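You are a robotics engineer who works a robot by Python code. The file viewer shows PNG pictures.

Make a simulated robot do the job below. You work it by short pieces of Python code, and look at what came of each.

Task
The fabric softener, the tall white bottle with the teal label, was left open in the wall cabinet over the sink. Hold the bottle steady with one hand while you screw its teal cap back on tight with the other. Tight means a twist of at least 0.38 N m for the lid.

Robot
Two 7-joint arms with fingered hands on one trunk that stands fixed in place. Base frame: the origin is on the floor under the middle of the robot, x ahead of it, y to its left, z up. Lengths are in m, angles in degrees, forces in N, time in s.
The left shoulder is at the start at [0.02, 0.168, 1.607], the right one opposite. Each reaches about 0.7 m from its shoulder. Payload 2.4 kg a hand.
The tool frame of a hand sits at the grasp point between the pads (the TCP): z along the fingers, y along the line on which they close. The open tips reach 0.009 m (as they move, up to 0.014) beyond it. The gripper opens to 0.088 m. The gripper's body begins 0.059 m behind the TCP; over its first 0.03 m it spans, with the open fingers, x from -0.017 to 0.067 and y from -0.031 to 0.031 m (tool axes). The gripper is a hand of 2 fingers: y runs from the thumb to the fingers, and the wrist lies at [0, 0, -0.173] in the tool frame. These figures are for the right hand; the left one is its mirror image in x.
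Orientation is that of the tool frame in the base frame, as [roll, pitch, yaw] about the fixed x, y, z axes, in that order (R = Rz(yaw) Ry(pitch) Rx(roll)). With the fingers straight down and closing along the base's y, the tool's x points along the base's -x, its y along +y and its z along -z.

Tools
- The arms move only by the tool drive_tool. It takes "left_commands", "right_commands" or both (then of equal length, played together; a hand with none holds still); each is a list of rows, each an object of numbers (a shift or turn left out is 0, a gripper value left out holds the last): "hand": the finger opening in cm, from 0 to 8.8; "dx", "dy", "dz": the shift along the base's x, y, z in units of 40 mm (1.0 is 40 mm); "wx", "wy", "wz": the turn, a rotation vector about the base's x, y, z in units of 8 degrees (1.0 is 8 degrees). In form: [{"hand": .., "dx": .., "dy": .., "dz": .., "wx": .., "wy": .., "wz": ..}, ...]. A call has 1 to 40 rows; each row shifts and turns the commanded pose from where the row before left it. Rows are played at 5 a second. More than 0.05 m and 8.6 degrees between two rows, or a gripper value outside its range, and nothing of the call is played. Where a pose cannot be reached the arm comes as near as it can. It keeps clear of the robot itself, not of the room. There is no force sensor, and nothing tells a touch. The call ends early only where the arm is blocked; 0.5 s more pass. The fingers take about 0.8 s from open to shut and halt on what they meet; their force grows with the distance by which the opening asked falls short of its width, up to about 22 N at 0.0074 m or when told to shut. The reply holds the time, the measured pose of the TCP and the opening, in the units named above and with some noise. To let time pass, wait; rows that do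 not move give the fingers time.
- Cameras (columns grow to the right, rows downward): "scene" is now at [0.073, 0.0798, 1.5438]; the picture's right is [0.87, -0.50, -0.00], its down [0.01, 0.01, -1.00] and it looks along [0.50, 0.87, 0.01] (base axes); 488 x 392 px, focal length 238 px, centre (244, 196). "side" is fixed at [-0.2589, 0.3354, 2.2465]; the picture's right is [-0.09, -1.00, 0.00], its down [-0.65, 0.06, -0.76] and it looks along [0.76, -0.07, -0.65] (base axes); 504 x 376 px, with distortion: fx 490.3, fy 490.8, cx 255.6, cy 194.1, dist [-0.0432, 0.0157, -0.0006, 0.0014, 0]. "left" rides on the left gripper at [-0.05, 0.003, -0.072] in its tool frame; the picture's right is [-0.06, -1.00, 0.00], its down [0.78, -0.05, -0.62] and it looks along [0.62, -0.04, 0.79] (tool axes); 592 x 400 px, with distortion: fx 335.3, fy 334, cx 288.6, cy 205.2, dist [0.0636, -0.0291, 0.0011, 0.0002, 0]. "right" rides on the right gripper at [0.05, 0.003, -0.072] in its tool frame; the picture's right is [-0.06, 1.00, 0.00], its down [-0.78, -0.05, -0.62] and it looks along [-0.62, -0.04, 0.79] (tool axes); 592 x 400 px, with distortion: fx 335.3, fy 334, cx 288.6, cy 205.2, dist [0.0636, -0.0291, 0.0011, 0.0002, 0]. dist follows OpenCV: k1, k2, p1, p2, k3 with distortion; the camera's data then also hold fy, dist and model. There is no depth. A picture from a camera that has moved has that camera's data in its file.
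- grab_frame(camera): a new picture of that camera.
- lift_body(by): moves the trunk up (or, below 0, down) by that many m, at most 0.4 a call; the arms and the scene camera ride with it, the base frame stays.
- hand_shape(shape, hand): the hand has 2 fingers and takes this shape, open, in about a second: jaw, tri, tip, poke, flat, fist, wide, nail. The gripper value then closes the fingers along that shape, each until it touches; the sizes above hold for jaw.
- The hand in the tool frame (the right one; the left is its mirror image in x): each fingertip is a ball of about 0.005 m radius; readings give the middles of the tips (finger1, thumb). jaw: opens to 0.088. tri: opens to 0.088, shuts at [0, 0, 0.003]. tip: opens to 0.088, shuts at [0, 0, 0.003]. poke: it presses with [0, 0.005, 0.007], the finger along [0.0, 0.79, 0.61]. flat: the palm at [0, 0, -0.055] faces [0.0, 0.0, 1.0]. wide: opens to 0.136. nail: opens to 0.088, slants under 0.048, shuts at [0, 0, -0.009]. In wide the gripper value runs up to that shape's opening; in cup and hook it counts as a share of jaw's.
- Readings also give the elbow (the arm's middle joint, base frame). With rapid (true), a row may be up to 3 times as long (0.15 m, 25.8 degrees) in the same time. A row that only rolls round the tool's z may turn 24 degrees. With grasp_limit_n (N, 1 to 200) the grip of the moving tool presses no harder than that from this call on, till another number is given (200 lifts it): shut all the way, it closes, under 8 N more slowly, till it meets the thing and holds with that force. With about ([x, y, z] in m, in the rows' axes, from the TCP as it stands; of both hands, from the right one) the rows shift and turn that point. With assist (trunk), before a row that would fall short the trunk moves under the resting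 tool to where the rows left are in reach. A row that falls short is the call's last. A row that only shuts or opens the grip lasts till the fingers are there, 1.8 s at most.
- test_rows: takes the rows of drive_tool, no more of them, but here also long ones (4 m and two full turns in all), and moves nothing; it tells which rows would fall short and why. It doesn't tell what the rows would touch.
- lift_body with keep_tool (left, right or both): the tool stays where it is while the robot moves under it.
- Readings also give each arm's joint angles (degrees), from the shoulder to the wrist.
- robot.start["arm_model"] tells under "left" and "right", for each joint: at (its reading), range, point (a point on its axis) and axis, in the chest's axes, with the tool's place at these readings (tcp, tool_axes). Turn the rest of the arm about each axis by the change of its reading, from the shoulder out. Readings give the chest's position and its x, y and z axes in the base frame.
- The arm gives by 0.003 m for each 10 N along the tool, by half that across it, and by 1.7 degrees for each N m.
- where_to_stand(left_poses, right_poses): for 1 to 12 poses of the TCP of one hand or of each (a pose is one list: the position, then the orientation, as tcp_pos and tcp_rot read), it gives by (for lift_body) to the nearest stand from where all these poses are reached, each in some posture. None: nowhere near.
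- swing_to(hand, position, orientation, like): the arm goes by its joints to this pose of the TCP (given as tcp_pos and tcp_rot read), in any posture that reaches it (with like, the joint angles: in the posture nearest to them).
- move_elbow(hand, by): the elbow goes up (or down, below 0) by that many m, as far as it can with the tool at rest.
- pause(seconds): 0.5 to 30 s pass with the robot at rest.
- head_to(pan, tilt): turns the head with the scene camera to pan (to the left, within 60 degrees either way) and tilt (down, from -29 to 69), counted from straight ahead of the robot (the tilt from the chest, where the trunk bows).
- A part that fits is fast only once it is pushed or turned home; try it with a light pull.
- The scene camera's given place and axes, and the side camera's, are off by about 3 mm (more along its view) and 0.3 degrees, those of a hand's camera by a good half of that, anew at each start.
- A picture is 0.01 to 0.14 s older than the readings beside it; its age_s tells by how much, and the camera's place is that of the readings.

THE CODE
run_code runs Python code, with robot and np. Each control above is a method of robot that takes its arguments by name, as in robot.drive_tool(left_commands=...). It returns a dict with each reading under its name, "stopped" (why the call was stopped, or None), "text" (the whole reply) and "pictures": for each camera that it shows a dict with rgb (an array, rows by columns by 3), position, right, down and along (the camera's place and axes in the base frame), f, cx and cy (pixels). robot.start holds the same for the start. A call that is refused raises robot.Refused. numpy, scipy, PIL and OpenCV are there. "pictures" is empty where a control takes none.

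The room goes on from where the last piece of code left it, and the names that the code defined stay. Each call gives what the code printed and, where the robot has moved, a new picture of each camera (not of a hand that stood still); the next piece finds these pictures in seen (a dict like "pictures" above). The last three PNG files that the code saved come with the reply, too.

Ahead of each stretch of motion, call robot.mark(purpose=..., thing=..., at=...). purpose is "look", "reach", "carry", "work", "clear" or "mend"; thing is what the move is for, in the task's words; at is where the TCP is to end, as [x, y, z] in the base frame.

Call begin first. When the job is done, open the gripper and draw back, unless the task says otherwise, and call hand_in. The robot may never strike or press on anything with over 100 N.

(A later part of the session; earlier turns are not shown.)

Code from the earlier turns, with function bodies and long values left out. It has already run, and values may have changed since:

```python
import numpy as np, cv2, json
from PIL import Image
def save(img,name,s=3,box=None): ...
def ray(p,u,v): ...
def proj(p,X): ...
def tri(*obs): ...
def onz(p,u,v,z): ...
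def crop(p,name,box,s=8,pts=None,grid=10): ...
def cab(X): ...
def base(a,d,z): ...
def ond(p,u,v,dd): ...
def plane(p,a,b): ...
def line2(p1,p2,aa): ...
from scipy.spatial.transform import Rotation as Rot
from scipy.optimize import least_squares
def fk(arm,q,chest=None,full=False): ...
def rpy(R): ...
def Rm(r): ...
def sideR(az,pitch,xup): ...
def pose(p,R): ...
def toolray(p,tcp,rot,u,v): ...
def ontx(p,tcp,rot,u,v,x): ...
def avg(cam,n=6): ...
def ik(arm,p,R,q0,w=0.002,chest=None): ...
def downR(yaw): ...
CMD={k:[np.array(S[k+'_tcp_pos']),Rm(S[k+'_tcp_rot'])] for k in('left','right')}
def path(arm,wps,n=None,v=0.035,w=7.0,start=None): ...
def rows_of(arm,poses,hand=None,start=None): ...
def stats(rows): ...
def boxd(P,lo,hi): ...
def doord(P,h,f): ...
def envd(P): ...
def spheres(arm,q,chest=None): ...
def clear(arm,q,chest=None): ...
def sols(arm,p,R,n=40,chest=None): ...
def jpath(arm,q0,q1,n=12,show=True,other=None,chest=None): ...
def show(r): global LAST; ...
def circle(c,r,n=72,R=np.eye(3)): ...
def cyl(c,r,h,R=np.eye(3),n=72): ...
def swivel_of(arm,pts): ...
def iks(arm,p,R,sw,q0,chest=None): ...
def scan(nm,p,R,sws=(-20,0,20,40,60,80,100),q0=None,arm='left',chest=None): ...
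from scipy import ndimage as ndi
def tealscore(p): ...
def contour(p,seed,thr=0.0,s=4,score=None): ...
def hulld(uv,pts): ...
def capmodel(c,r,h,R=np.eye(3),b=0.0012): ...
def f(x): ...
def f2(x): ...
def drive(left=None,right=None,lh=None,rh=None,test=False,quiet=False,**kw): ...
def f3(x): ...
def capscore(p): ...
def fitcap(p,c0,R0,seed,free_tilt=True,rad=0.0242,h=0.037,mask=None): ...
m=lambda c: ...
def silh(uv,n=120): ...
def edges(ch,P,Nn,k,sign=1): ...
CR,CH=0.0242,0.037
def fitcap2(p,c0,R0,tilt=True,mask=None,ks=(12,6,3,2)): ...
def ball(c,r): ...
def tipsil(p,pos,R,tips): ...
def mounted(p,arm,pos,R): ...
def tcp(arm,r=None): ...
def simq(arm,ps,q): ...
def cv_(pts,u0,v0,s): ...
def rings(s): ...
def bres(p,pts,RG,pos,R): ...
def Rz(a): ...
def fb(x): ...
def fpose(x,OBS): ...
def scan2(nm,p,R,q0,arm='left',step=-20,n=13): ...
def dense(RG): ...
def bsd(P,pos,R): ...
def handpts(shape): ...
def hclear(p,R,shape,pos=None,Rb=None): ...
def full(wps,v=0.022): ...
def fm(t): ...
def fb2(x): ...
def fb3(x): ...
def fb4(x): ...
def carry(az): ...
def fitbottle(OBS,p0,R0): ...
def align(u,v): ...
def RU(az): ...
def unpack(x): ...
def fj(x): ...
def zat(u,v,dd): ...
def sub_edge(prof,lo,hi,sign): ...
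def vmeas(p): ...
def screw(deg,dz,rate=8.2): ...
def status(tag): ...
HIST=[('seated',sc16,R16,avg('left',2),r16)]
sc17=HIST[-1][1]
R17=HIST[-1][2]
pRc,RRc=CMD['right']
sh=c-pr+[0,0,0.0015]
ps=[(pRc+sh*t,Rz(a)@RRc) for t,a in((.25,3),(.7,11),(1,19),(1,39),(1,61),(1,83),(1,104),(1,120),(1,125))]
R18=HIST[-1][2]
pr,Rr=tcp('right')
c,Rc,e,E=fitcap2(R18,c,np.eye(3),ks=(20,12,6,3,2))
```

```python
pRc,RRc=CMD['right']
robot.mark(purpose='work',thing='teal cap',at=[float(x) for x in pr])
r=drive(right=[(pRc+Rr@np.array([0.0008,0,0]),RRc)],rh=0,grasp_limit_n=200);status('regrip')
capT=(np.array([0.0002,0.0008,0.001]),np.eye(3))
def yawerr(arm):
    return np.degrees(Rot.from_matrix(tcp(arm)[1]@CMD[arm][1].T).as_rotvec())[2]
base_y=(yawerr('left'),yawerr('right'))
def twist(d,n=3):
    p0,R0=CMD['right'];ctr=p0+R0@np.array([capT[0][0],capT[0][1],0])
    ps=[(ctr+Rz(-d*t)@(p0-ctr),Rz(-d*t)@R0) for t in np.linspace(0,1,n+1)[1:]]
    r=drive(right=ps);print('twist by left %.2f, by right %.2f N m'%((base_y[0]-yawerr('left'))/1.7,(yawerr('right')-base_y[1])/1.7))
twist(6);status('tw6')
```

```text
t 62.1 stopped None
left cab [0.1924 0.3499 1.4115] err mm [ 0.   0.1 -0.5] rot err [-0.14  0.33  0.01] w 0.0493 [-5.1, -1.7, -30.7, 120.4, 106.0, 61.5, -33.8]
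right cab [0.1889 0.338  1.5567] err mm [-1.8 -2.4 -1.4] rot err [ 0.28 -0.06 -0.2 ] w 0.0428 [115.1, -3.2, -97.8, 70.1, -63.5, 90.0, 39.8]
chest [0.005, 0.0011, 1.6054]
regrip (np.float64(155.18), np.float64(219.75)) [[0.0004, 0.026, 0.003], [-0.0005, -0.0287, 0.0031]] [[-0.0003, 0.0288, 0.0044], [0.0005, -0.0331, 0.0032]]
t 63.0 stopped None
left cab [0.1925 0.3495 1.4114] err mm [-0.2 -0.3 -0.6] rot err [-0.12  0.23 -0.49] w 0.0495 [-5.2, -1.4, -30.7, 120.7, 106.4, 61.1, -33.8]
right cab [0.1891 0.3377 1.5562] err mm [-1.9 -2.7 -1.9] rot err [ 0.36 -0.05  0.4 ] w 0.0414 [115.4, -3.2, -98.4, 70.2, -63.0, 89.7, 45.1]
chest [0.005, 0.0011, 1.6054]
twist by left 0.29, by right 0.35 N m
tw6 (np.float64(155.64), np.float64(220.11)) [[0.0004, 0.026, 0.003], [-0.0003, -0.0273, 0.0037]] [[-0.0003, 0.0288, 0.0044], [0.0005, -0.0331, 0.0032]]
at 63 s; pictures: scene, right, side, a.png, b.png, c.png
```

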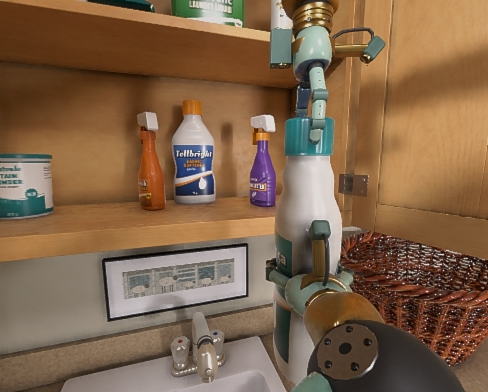

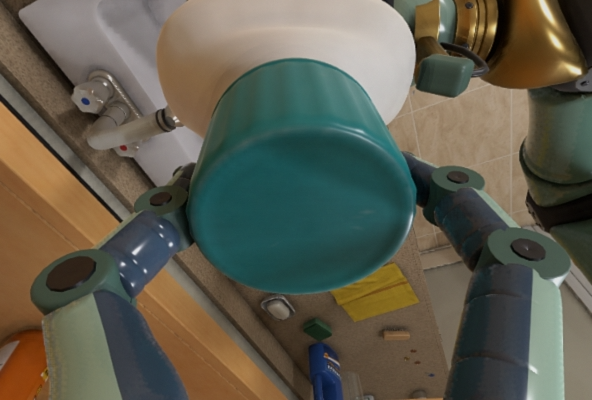

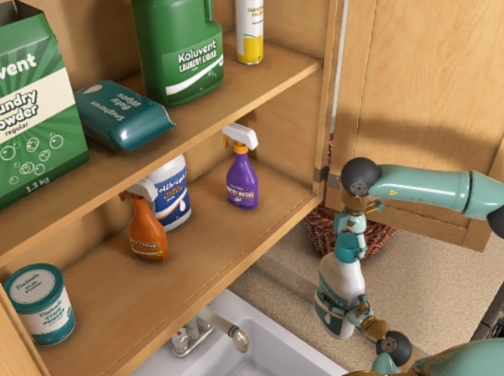

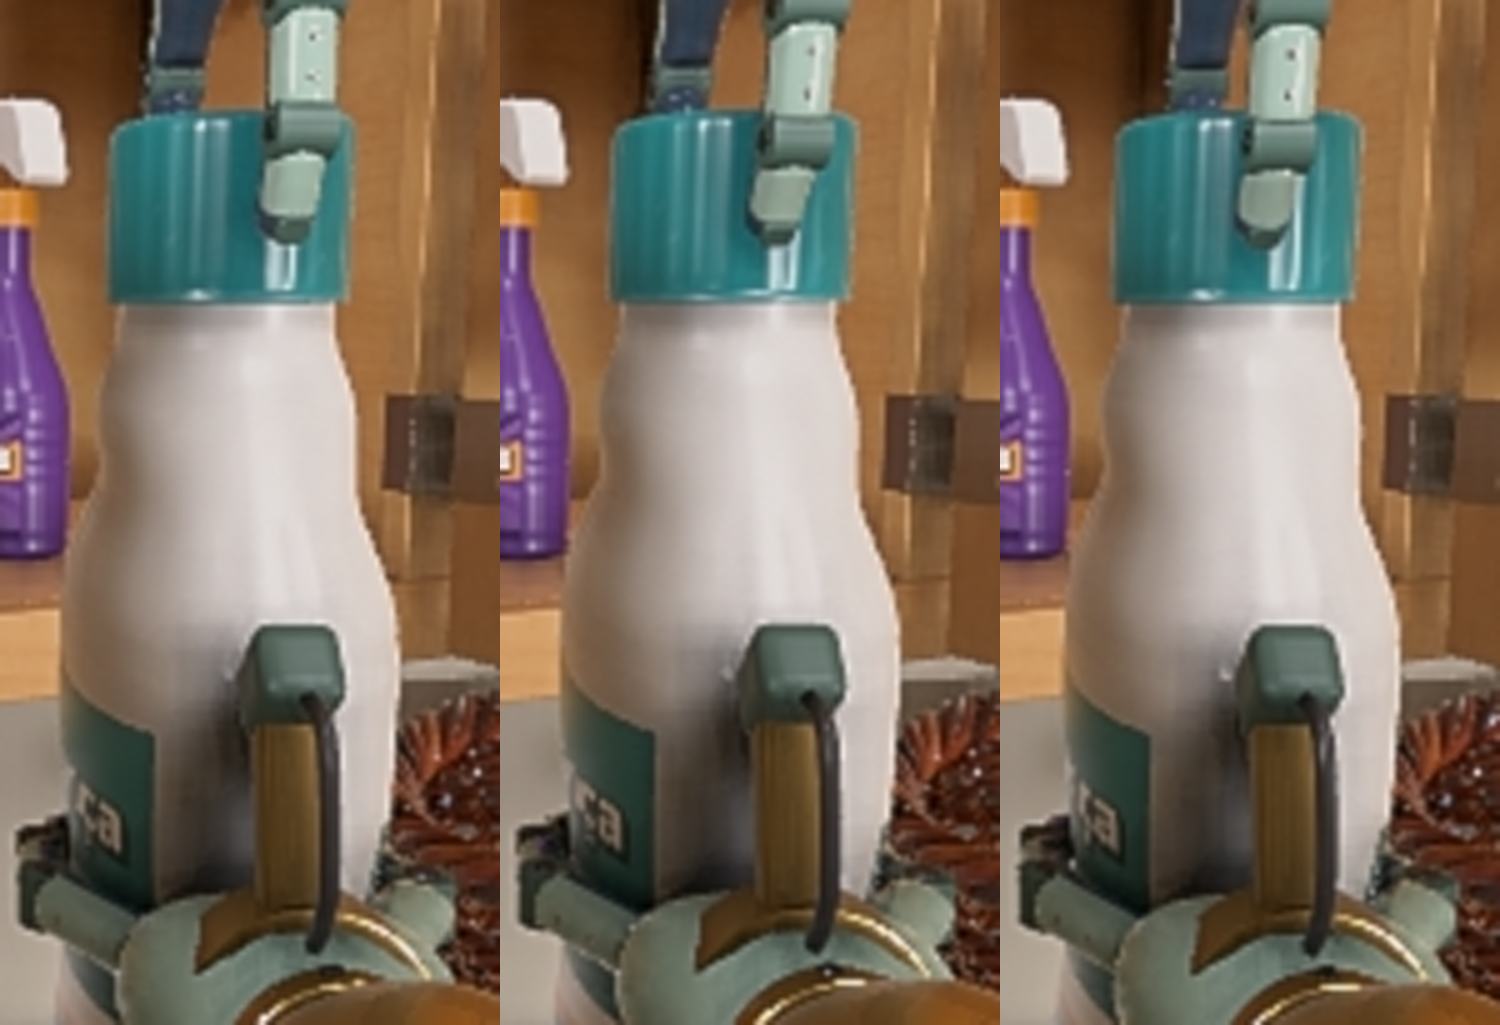

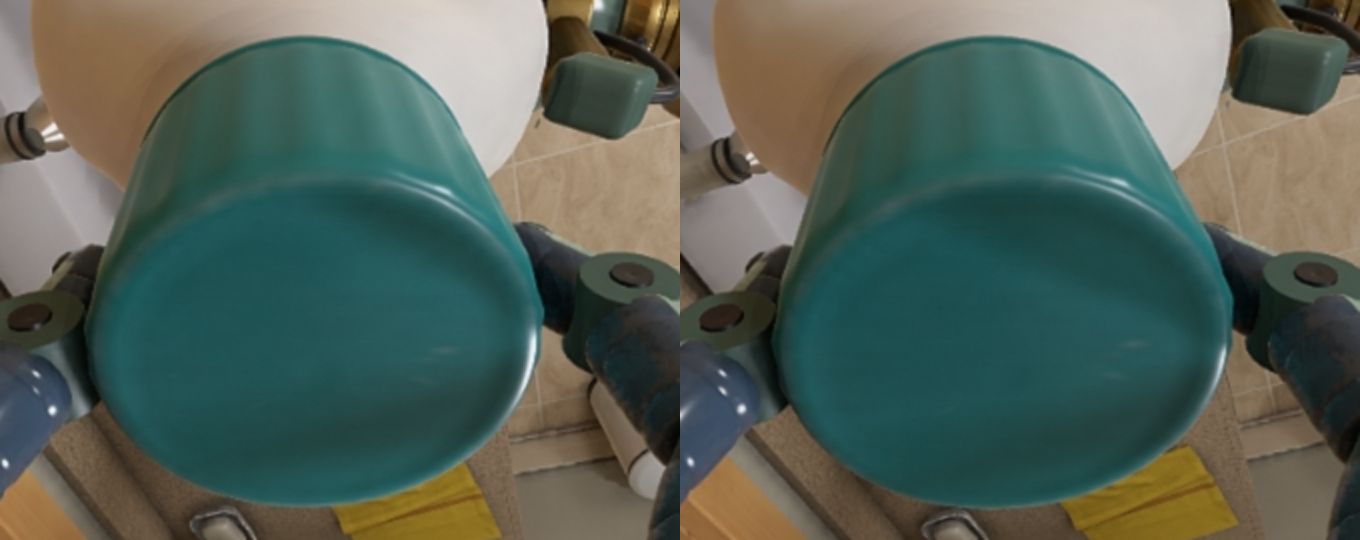

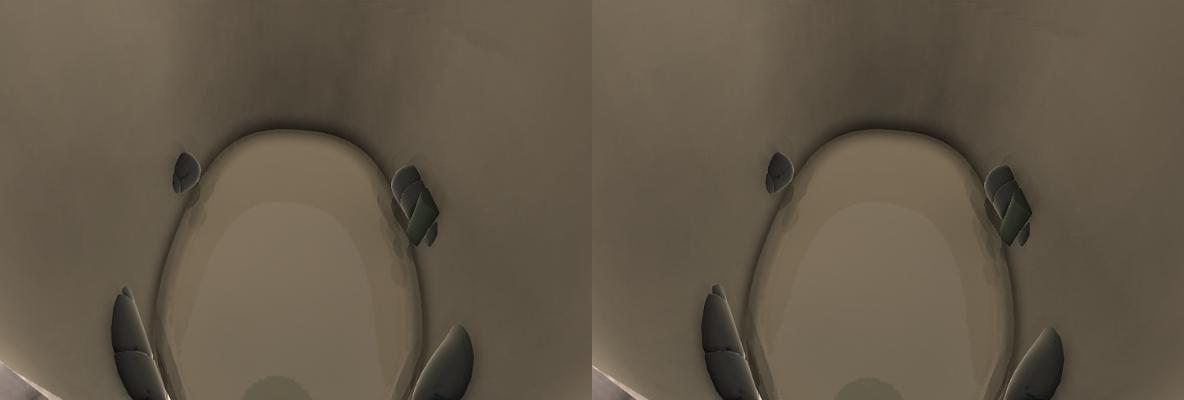

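```python
twist(6);status('tw12')
```

```text
t 64.0 stopped None
left cab [0.1925 0.3497 1.4111] err mm [-0.1 -0.1 -0.9] rot err [-0.21 -0.01 -0.48] w 0.0486 [-5.3, -1.4, -30.7, 120.6, 106.3, 61.1, -33.5]
right cab [0.1886 0.3382 1.5562] err mm [-2.  -1.9 -1.9] rot err [0.19 0.07 1.1 ] w 0.0417 [115.8, -3.5, -98.9, 69.8, -62.4, 89.5, 50.0]
chest [0.005, 0.0011, 1.6054]
twist by left 0.29, by right 0.76 N m
tw12 (np.float64(155.74), np.float64(220.55)) [[0.0004, 0.026, 0.003], [-0.0003, -0.0273, 0.0037]] [[0.0, 0.0284, 0.0044], [-0.0003, -0.0344, 0.003]]
at 64 s; pictures: scene, right, side, a.png, b.png, c.png
```

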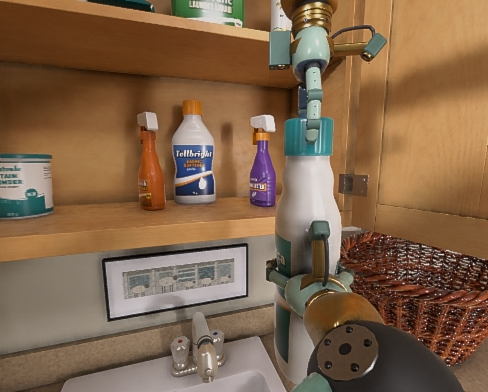

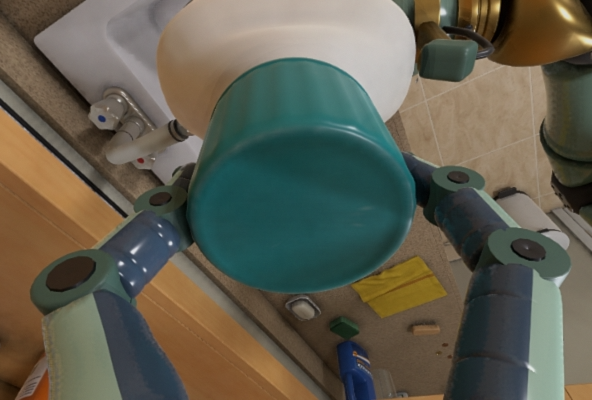

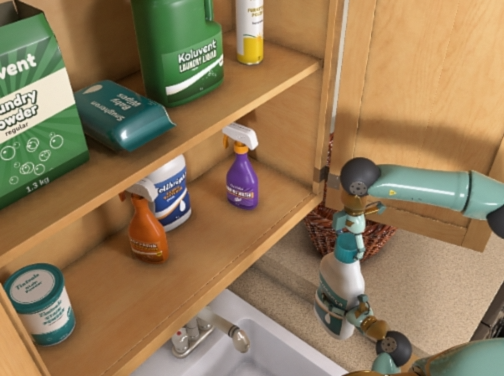

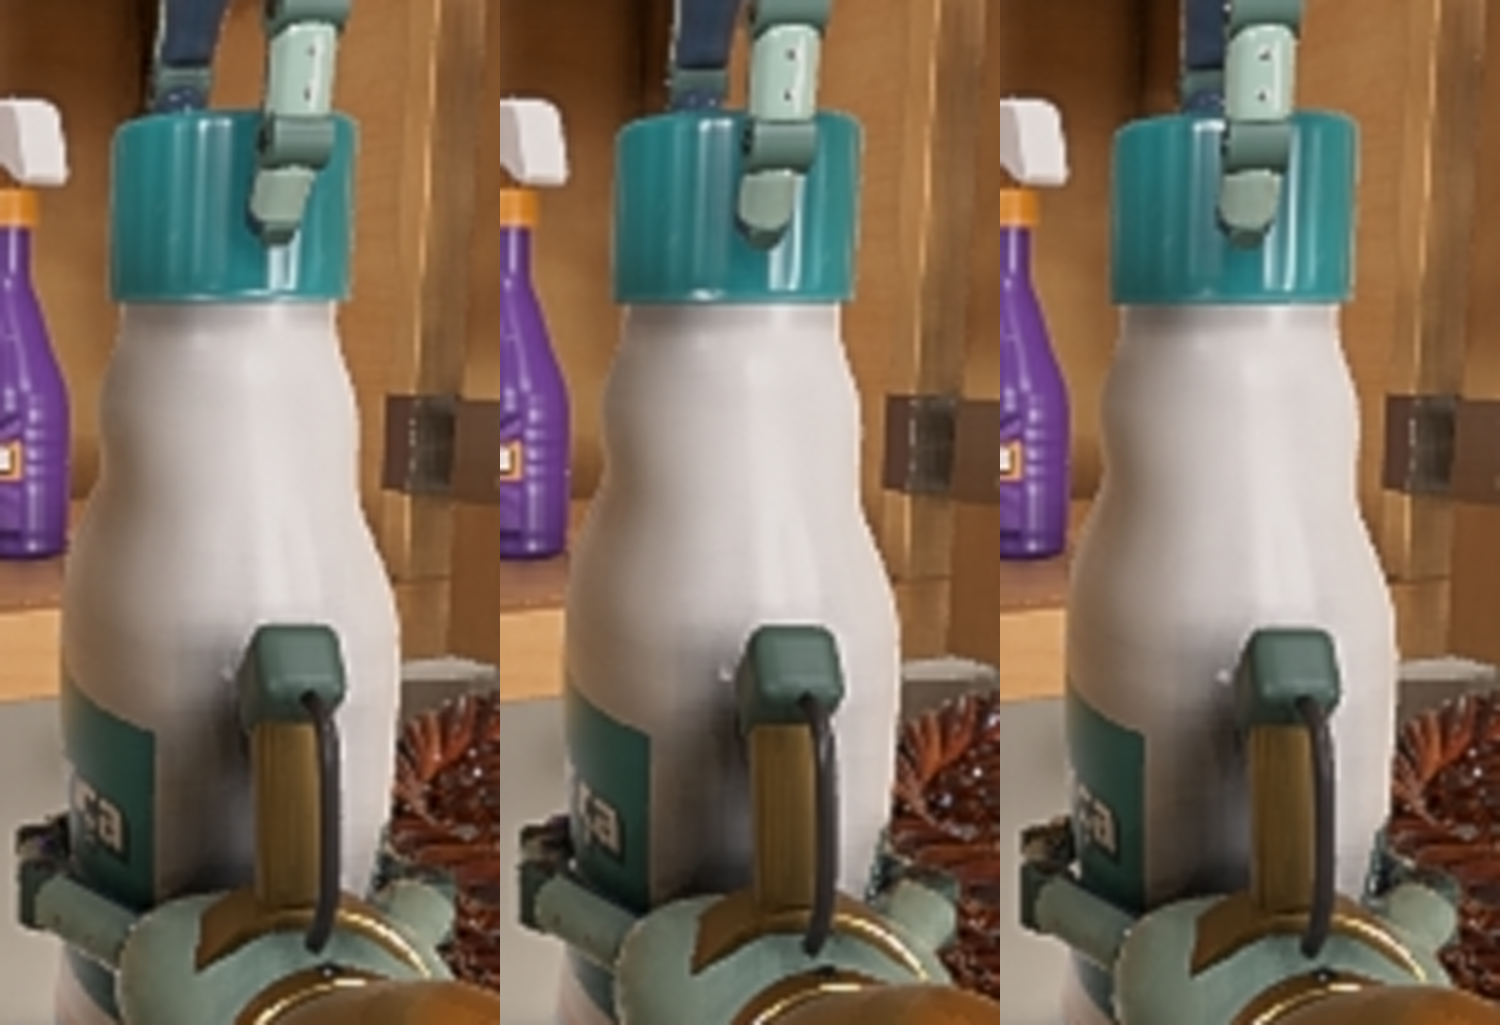

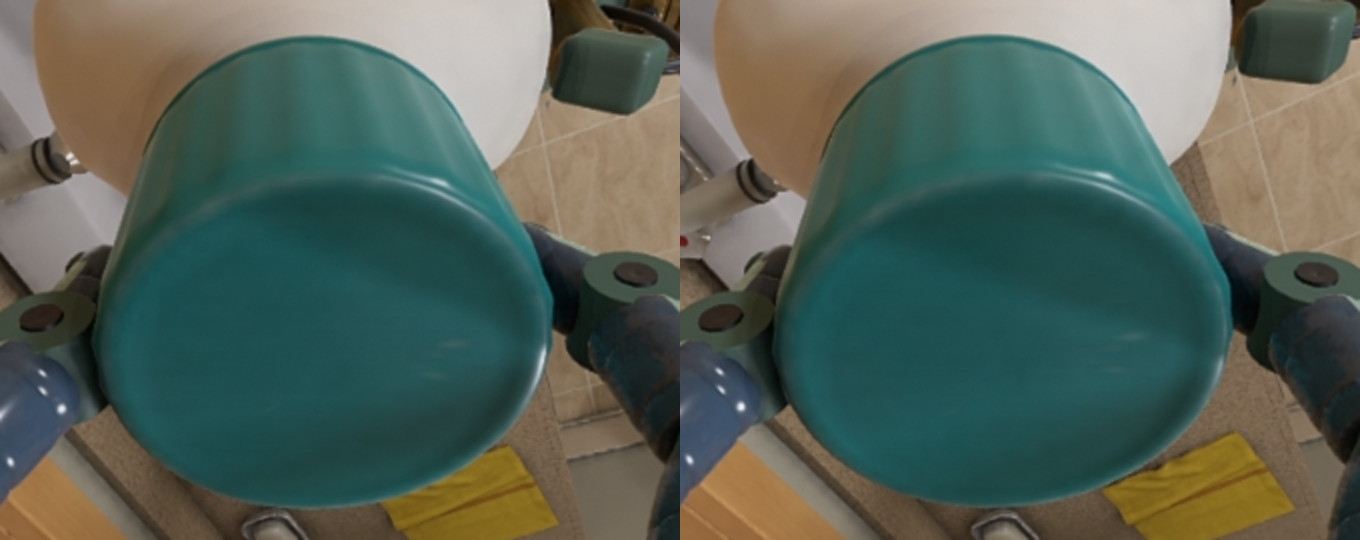

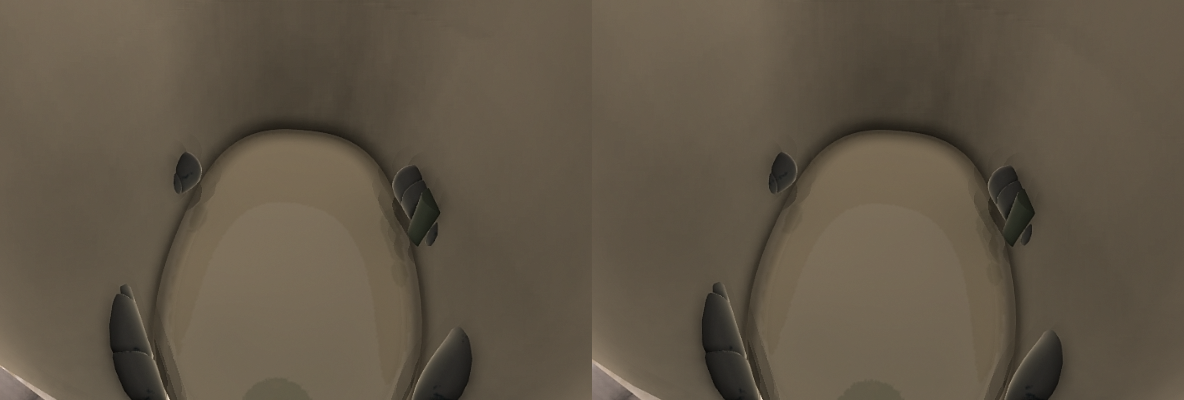

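```python
HD={h[0]:h for h in HIST}
def gray(p): return cv2.cvtColor(p['rgb'],cv2.COLOR_RGB2GRAY)
def track(p1,p2,mask,init=None,win=15,n=200,q=0.01):
    g1,g2=gray(p1),gray(p2);a=cv2.goodFeaturesToTrack(g1,n,q,5,mask=mask.astype(np.uint8))
    b0=a.copy() if init is None else init(a[:,0]+.5).astype(np.float32)[:,None]-.5
    b,st,er=cv2.calcOpticalFlowPyrLK(g1,g2,a,b0.copy(),winSize=(win,win),maxLevel=1,flags=cv2.OPTFLOW_USE_INITIAL_FLOW,criteria=(3,50,0.001))
    ok=st[:,0]==1;return a[ok,0]+.5,b[ok,0]+.5
def handrot(t1,t2):
    p1,p2=HD[t1][2],HD[t2][2]
    m=np.zeros((400,592),bool);m[10:150,40:140]=1;m[300:390,200:440]=1;m[90:160,440:520]=1
    def world(a):
        return np.array([onz(p1,u,v,0.0 if (u>400 and v<200) else 0.92) for u,v in a])
    a,b=track(p1,p2,m,init=lambda a:proj(p2,world(a)));W=world(a)
    pos1,R1=tcp('right',HD[t1][4]);pos2,R2=tcp('right',HD[t2][4])
    def f(x): return (proj(mounted(p2,'right',pos2,Rot.from_rotvec(np.radians(x)).as_matrix()@R1),W)-b).ravel()
    r=least_squares(f,np.degrees(Rot.from_matrix(R2@R1.T).as_rotvec()),loss='cauchy',f_scale=.3)
    return r.x.round(3),round(float(np.median(abs(r.fun))),2),len(a)
for t1,t2 in (('rewound','regrip'),('regrip','tw6'),('tw6','tw12')): print(t1,t2,'right hand turn',handrot(t1,t2))
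def patchshift(p1,p2,box):
    g1,g2=gray(p1).astype(np.float32),gray(p2).astype(np.float32);m=np.zeros(g1.shape,np.uint8);m[box[1]:box[3],box[0]:box[2]]=1
    w=np.eye(2,3,dtype=np.float32);w[:,2]=box[:2]
    _,w=cv2.findTransformECC(g1[box[1]:box[3],box[0]:box[2]].copy(),g2,w,cv2.MOTION_TRANSLATION,(3,100,1e-6),None,3);return (w[:,2]-box[:2]).round(2)
BOX=dict(disc=(330,325,388,382),cam=(310,218,334,242),palm=(288,276,325,305),label=(287,238,303,272),bg=(345,170,372,198))
for t in ('240','320','open','regrip','tw6','tw12'):
    print(t,{k:tuple(float(x) for x in patchshift(HD['rewound'][1],HD[t][1],b)) for k,b in BOX.items()})
Image.fromarray(np.hstack([cv2.resize(np.clip((HD[t][2]['rgb'][190:260,330:410].astype(float)-ndi.gaussian_filter(HD[t][2]['rgb'].astype(float),(6,6,0))[190:260,330:410])*8+128,0,255).astype(np.uint8),None,fx=6,fy=6,interpolation=cv2.INTER_CUBIC) for t in('regrip','tw6','tw12')])).save('a.png')
```

```text
rewound regrip right hand turn (array([-0.053, -0.02 , -0.112]), 0.19, 110)
regrip tw6 right hand turn (array([-0.04 ,  0.063, -5.462]), 0.34, 113)
tw6 tw12 right hand turn (array([-0.096,  0.097, -5.163]), 0.27, 98)
240 {'disc': (0.36, 2.88), 'cam': (0.02, 1.41), 'palm': (0.08, 1.7), 'label': (0.72, -1.11), 'bg': (0.12, 0.21)}
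Traceback (most recent call last):
  File "code58", line 26, in <module>
    print(t,{k:tuple(float(x) for x in patchshift(HD['rewound'][1],HD[t][1],b)) for k,b in BOX.items()})
                                       ~~~~~~~~~~^^^^^^^^^^^^^^^^^^^^^^^^^^^^^
  File "code58", line 23, in patchshift
    _,w=cv2.findTransformECC(g1[box[1]:box[3],box[0]:box[2]].copy(),g2,w,cv2.MOTION_TRANSLATION,(3,100,1e-6),None,3);return (w[:,2]-box[:2]).round(2)
        ~~~~~~~~~~~~~~~~~~~~^^^^^^^^^^^^^^^^^^^^^^^^^^^^^^^^^^^^^^^^^^^^^^^^^^^^^^^^^^^^^^^^^^^^^^^^^^^^^^^^^^^^^^^^
cv2.error: OpenCV(4.12.0) /io/opencv/modules/video/src/ecc.cpp:589: error: (-7:Iterations do not converge) The algorithm stopped before its convergence. The correlation is going to be minimized. Images may be uncorrelated or non-overlapped in function 'findTransformECC'
at 64 s; pictures: none, as the robot has not moved
```

```python
for t in ('regrip','tw6','tw12'):
    out={}
    for k,b in BOX.items():
        try: out[k]=tuple(round(float(x),2) for x in patchshift(HD['rewound'][1],HD[t][1],b))
        except Exception as e: out[k]=None
    print(t,out)
pl,Rl=tcp('left');W=[pl+Rl@np.array(x) for x in ((-0.04,0,-0.173),(-0.052,0,-0.075),(0,0.01,-0.07))]
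print('px per degree cw',proj(sc17,[pl+Rz(-1)@(w-pl) for w in W])-proj(sc17,W),proj(sc17,W))
print('px per mm y',proj(sc17,[w+[0,0.001,0] for w in W])-proj(sc17,W))
Image.fromarray(np.hstack([cv2.resize(np.clip((HD[t][2]['rgb'][190:260,330:410].astype(float)-ndi.gaussian_filter(HD[t][2]['rgb'].astype(float),(6,6,0))[190:260,330:410])*8+128,0,255).astype(np.uint8),None,fx=6,fy=6,interpolation=cv2.INTER_CUBIC) for t in('regrip','tw6','tw12')])).save('a.png')
```

```text
regrip {'disc': (-0.11, -0.67), 'cam': (0.13, -0.21), 'palm': (0.0, -0.26), 'label': (0.24, -0.49), 'bg': (0.15, -0.07)}
tw6 {'disc': (-3.45, 0.5), 'cam': (-0.45, 0.23), 'palm': (-0.74, 0.25), 'label': (-0.67, -0.28), 'bg': (0.16, -0.05)}
tw12 {'disc': (-3.45, 1.17), 'cam': (-0.94, 0.59), 'palm': (-0.99, 0.63), 'label': (-1.72, -0.17), 'bg': (0.21, -0.14)}
px per degree cw [[-6.5739 -0.1207]
 [-1.4584 -0.0109]
 [-1.3981 -0.1247]] [[383.9843 313.4115]
 [321.0771 235.1116]
 [306.3474 289.9667]]
px per mm y [[-2.505  -0.6392]
 [-1.1904 -0.1637]
 [-1.1061 -0.2744]]
at 64 s; pictures: a.png
```

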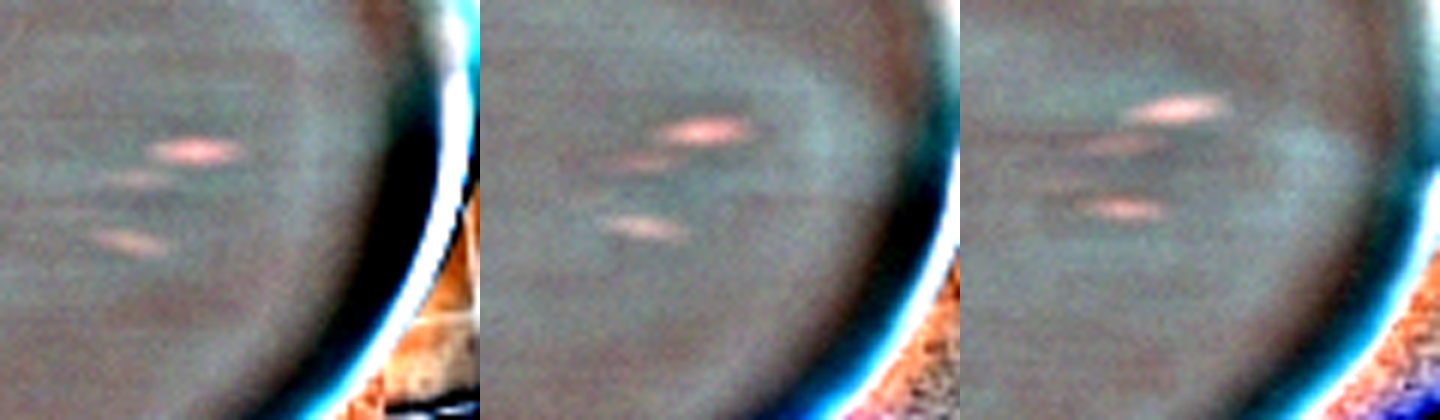

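```python
r=robot.pause(seconds=1.0);show(r);status('hold');HD={h[0]:h for h in HIST}
print('twist by left %.2f, by right %.2f N m'%((base_y[0]-yawerr('left'))/1.7,(yawerr('right')-base_y[1])/1.7))
print(handrot('tw12','hold'))
def lefts(ts):
  for t in ts:
    out={}
    for k,b in BOX.items():
        try: out[k]=tuple(round(float(x),2) for x in patchshift(HD['rewound'][1],HD[t][1],b))
        except Exception as e: out[k]=None
    print(t,out)
lefts(['tw12','hold'])
def scr(ts): Image.fromarray(np.hstack([cv2.resize(np.clip((HD[t][2]['rgb'][170:260,320:410].astype(float)-ndi.gaussian_filter(HD[t][2]['rgb'].astype(float),(6,6,0))[170:260,320:410])*8+128,0,255).astype(np.uint8),None,fx=5,fy=5,interpolation=cv2.INTER_CUBIC) for t in ts])).save('a.png')
scr(['tw6','tw12','hold'])
```

```text
t 65.0 stopped None
left cab [0.1923 0.3497 1.411 ] err mm [-0.2  0.  -1. ] rot err [-0.19 -0.01 -0.38] w 0.0482 [-5.3, -1.4, -30.7, 120.6, 106.3, 61.1, -33.5]
right cab [0.1886 0.3382 1.5562] err mm [-2.  -1.9 -1.9] rot err [0.19 0.07 1.2 ] w 0.0417 [115.8, -3.5, -98.9, 69.9, -62.4, 89.5, 50.0]
chest [0.005, 0.0012, 1.6054]
hold (np.float64(155.73), np.float64(220.61)) [[0.0004, 0.026, 0.003], [-0.0003, -0.0273, 0.0037]] [[0.0, 0.0284, 0.0044], [0.0001, -0.0341, 0.0019]]
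twist by left 0.23, by right 0.82 N m
(array([-0.019, -0.011,  0.054]), 0.2, 93)
tw12 {'disc': (-3.45, 1.17), 'cam': (-0.94, 0.59), 'palm': (-0.99, 0.63), 'label': (-1.72, -0.17), 'bg': (0.21, -0.14)}
hold {'disc': (-3.84, 1.11), 'cam': (-1.03, 0.64), 'palm': (-1.12, 0.65), 'label': (-1.73, -0.18), 'bg': (0.18, -0.1)}
at 65 s; pictures: scene, side, b.png, c.png, a.png
```

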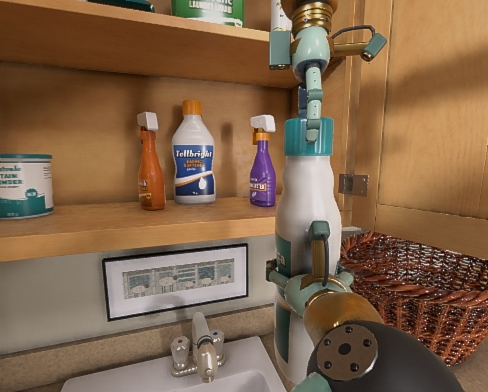

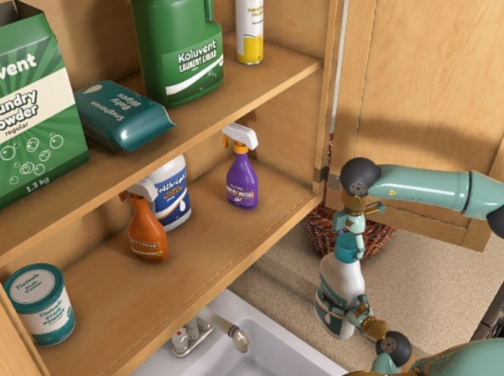

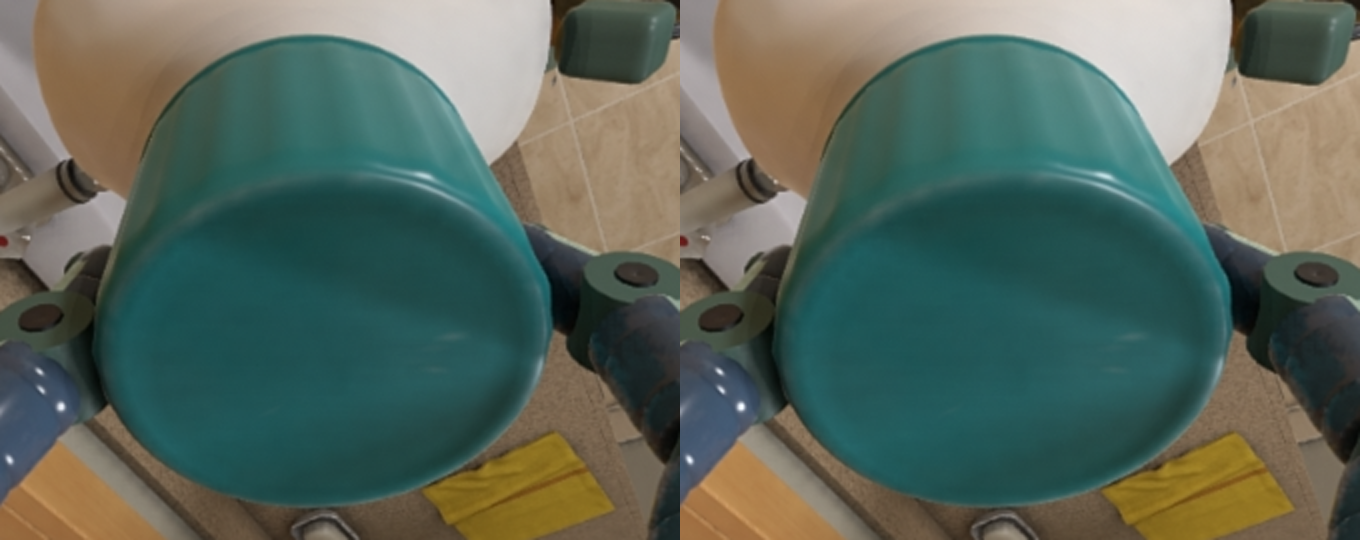

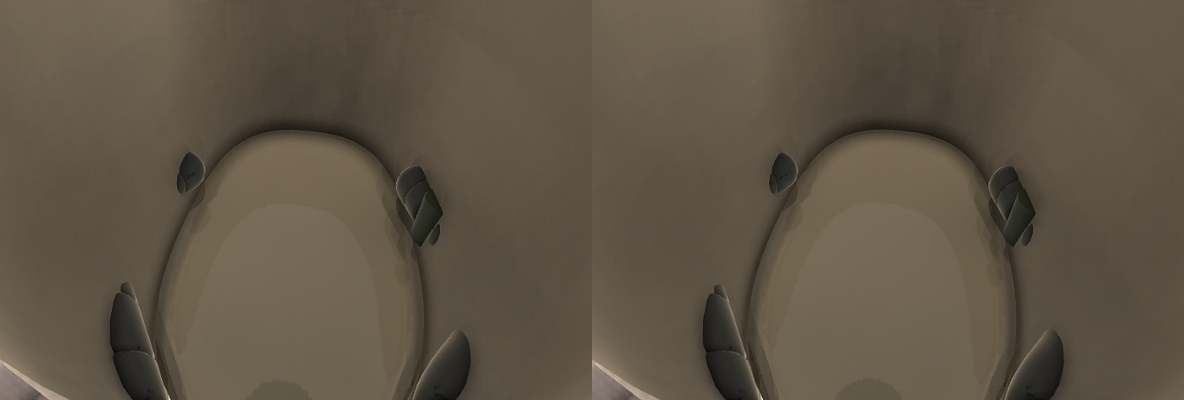

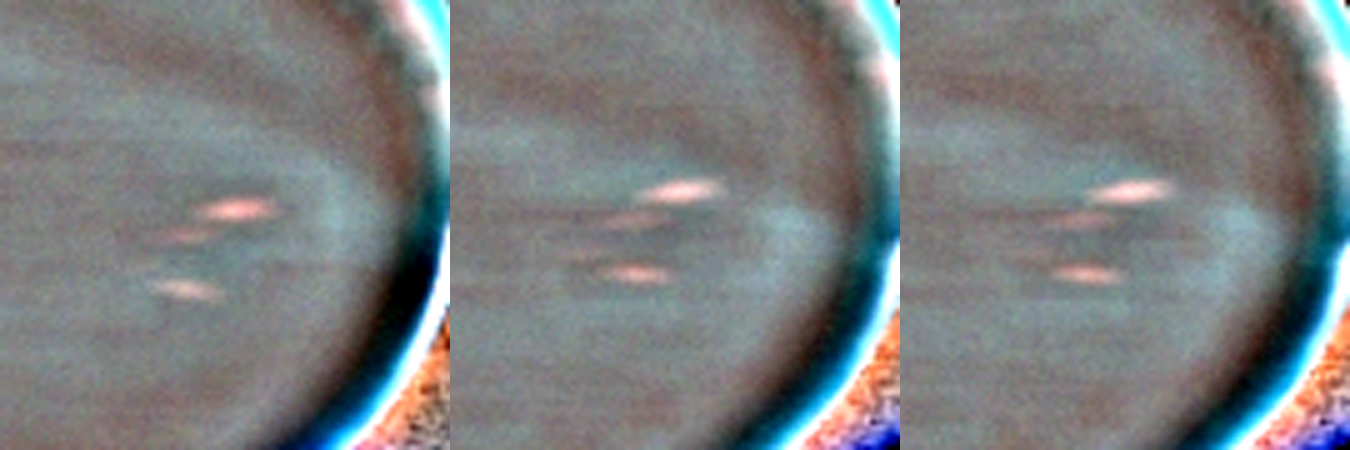

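```python
twist(6);status('tw18');HD={h[0]:h for h in HIST}
print(handrot('hold','tw18'));lefts(['hold','tw18']);scr(['tw6','hold','tw18'])
```

```text
t 65.8 stopped None
left cab [0.1926 0.3493 1.4121] err mm [-0.3 -0.5  0.1] rot err [-0.05  0.15 -0.49] w 0.0482 [-5.2, -1.5, -30.8, 120.4, 106.0, 61.3, -33.5]
right cab [0.1884 0.3379 1.5562] err mm [-2.4 -1.9 -1.9] rot err [ 0.  -0.   1.2] w 0.0407 [116.2, -3.6, -99.6, 70.0, -61.8, 89.1, 55.9]
chest [0.0049, 0.0012, 1.6054]
twist by left 0.29, by right 0.82 N m
tw18 (np.float64(155.69), np.float64(220.95)) [[0.0004, 0.026, 0.003], [-0.0001, -0.0274, 0.0024]] [[0.0, 0.0284, 0.0044], [0.0001, -0.0341, 0.0019]]
(array([-0.048,  0.061, -6.116]), 0.47, 85)
hold {'disc': (-3.84, 1.11), 'cam': (-1.03, 0.64), 'palm': (-1.12, 0.65), 'label': (-1.73, -0.18), 'bg': (0.18, -0.1)}
tw18 {'disc': (-1.21, 2.56), 'cam': (0.2, 0.96), 'palm': (0.02, 1.02), 'label': (-0.03, 0.05), 'bg': (0.29, -0.25)}
at 66 s; pictures: scene, right, left, side, b.png, c.png, a.png
```

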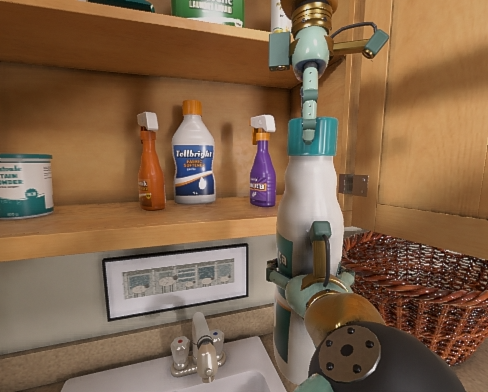

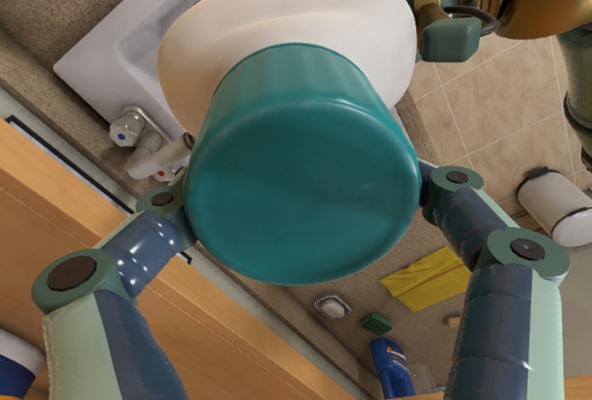

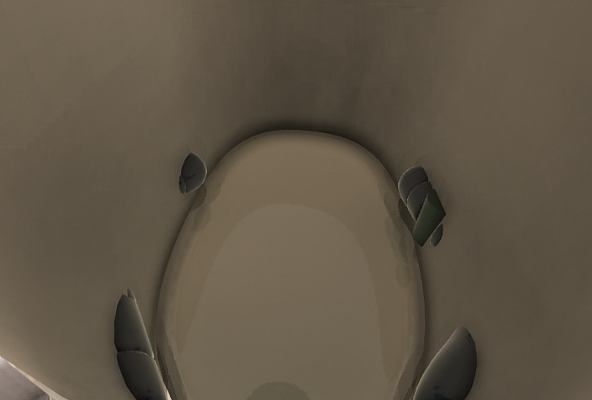

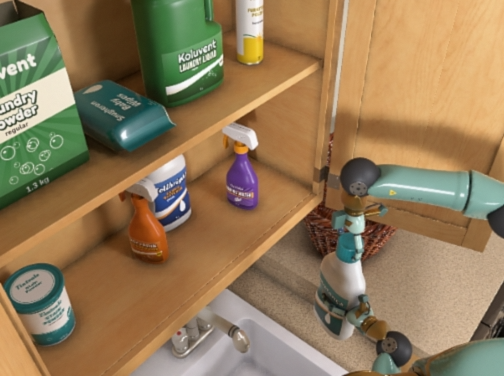

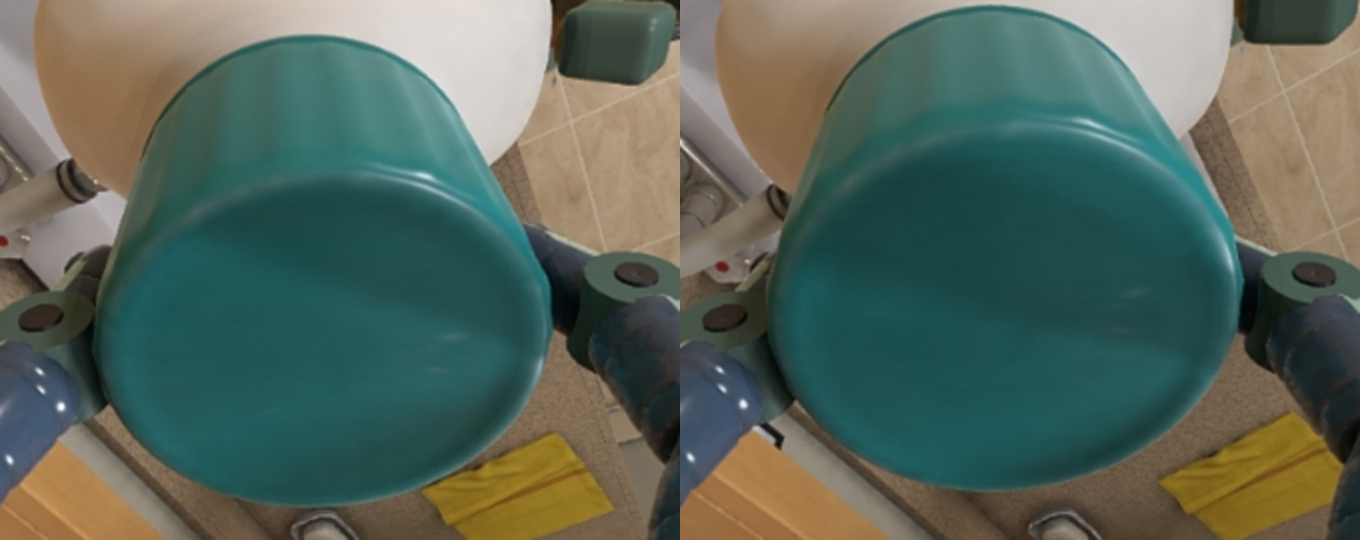

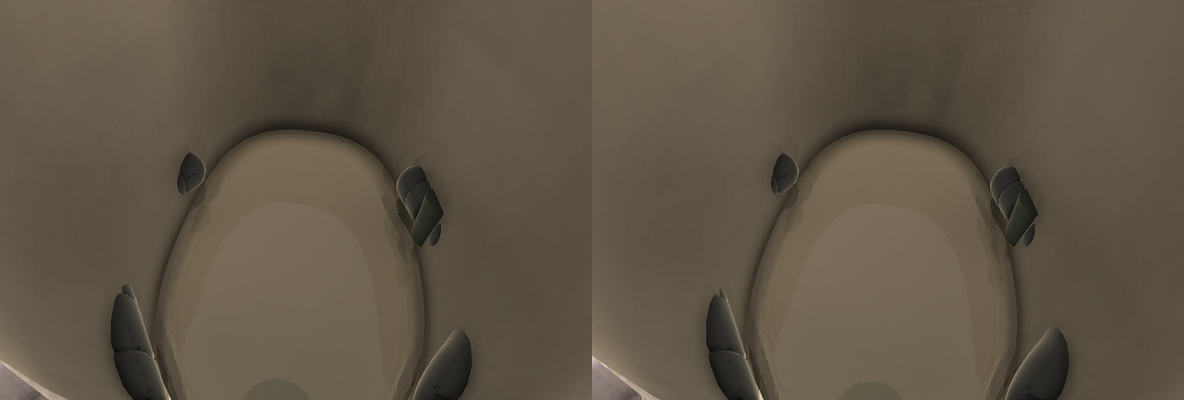

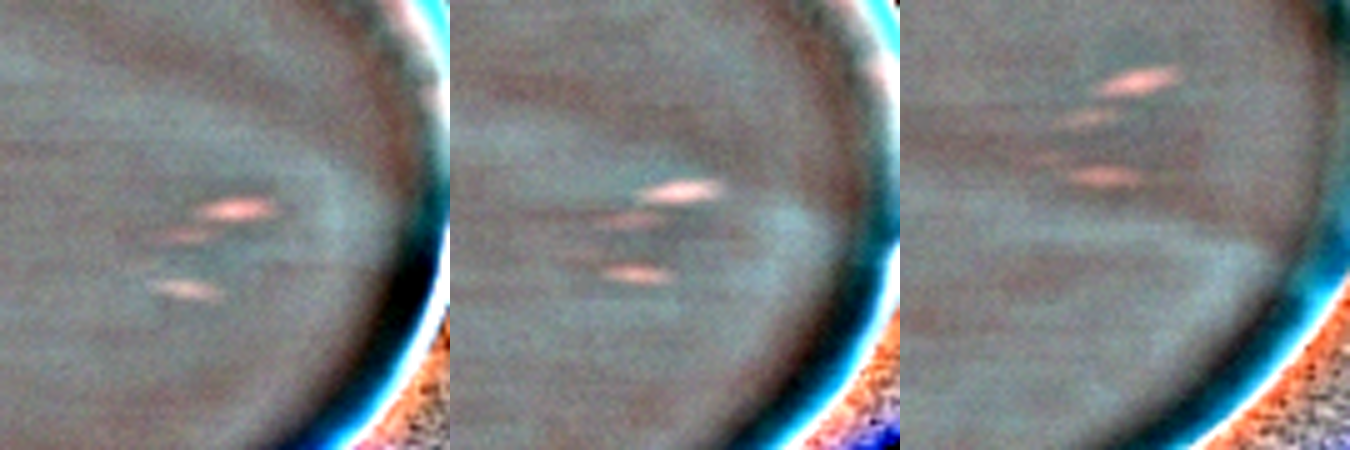

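```python
pRc,RRc=CMD['right'];rest=np.array([0.31,-0.03,1.635])
ps=[(pRc,RRc)]*2+path('right',[(pRc+[0,-0.002,0.04],RRc),(pRc+[-0.02,-0.045,0.068],Rz(-8)@RRc),(rest,Rz(-25)@RRc)],v=0.024)
drive(right=ps,test=True)
robot.mark(purpose='clear',thing='teal cap',at=[float(x) for x in rest])
r=drive(right=ps,rh=[5.5,7.0,7.8,8.4,8.8])
sc19=avg('scene',5);sd19=avg('side',5);L19=avg('left',2);pl,Rl=tcp('left')
crop(sc19,'a.png',(255,100,365,392),4,grid=10)
crop(sd19,'b.png',(300,220,400,350),8,grid=10)
```

```text
{'right_commands': (13, np.float64(0.027139835746002594), np.float64(3.79976))}
every row is in reach
right fingertips at the last pose, as now bent (base frame): [[0.282, -0.027, 1.63], [0.334, -0.037, 1.632]]
t 70.5 stopped None
left cab [0.193  0.3495 1.4124] err mm [ 0.1 -0.6  0.4] rot err [ 0.02  0.17 -0.09] w 0.0489 [-5.1, -1.6, -30.6, 120.4, 106.1, 61.4, -33.7]
right cab [0.2396 0.1954 1.6342] err mm [-2.4 -1.2 -0.8] rot err [ 0.23  0.16 -0.1 ] w 0.0882 [132.2, 26.4, -98.4, 101.2, -51.2, 93.6, 84.5]
chest [0.0045, 0.0002, 1.6051]
at 70 s; pictures: scene, right, side, a.png, b.png
```

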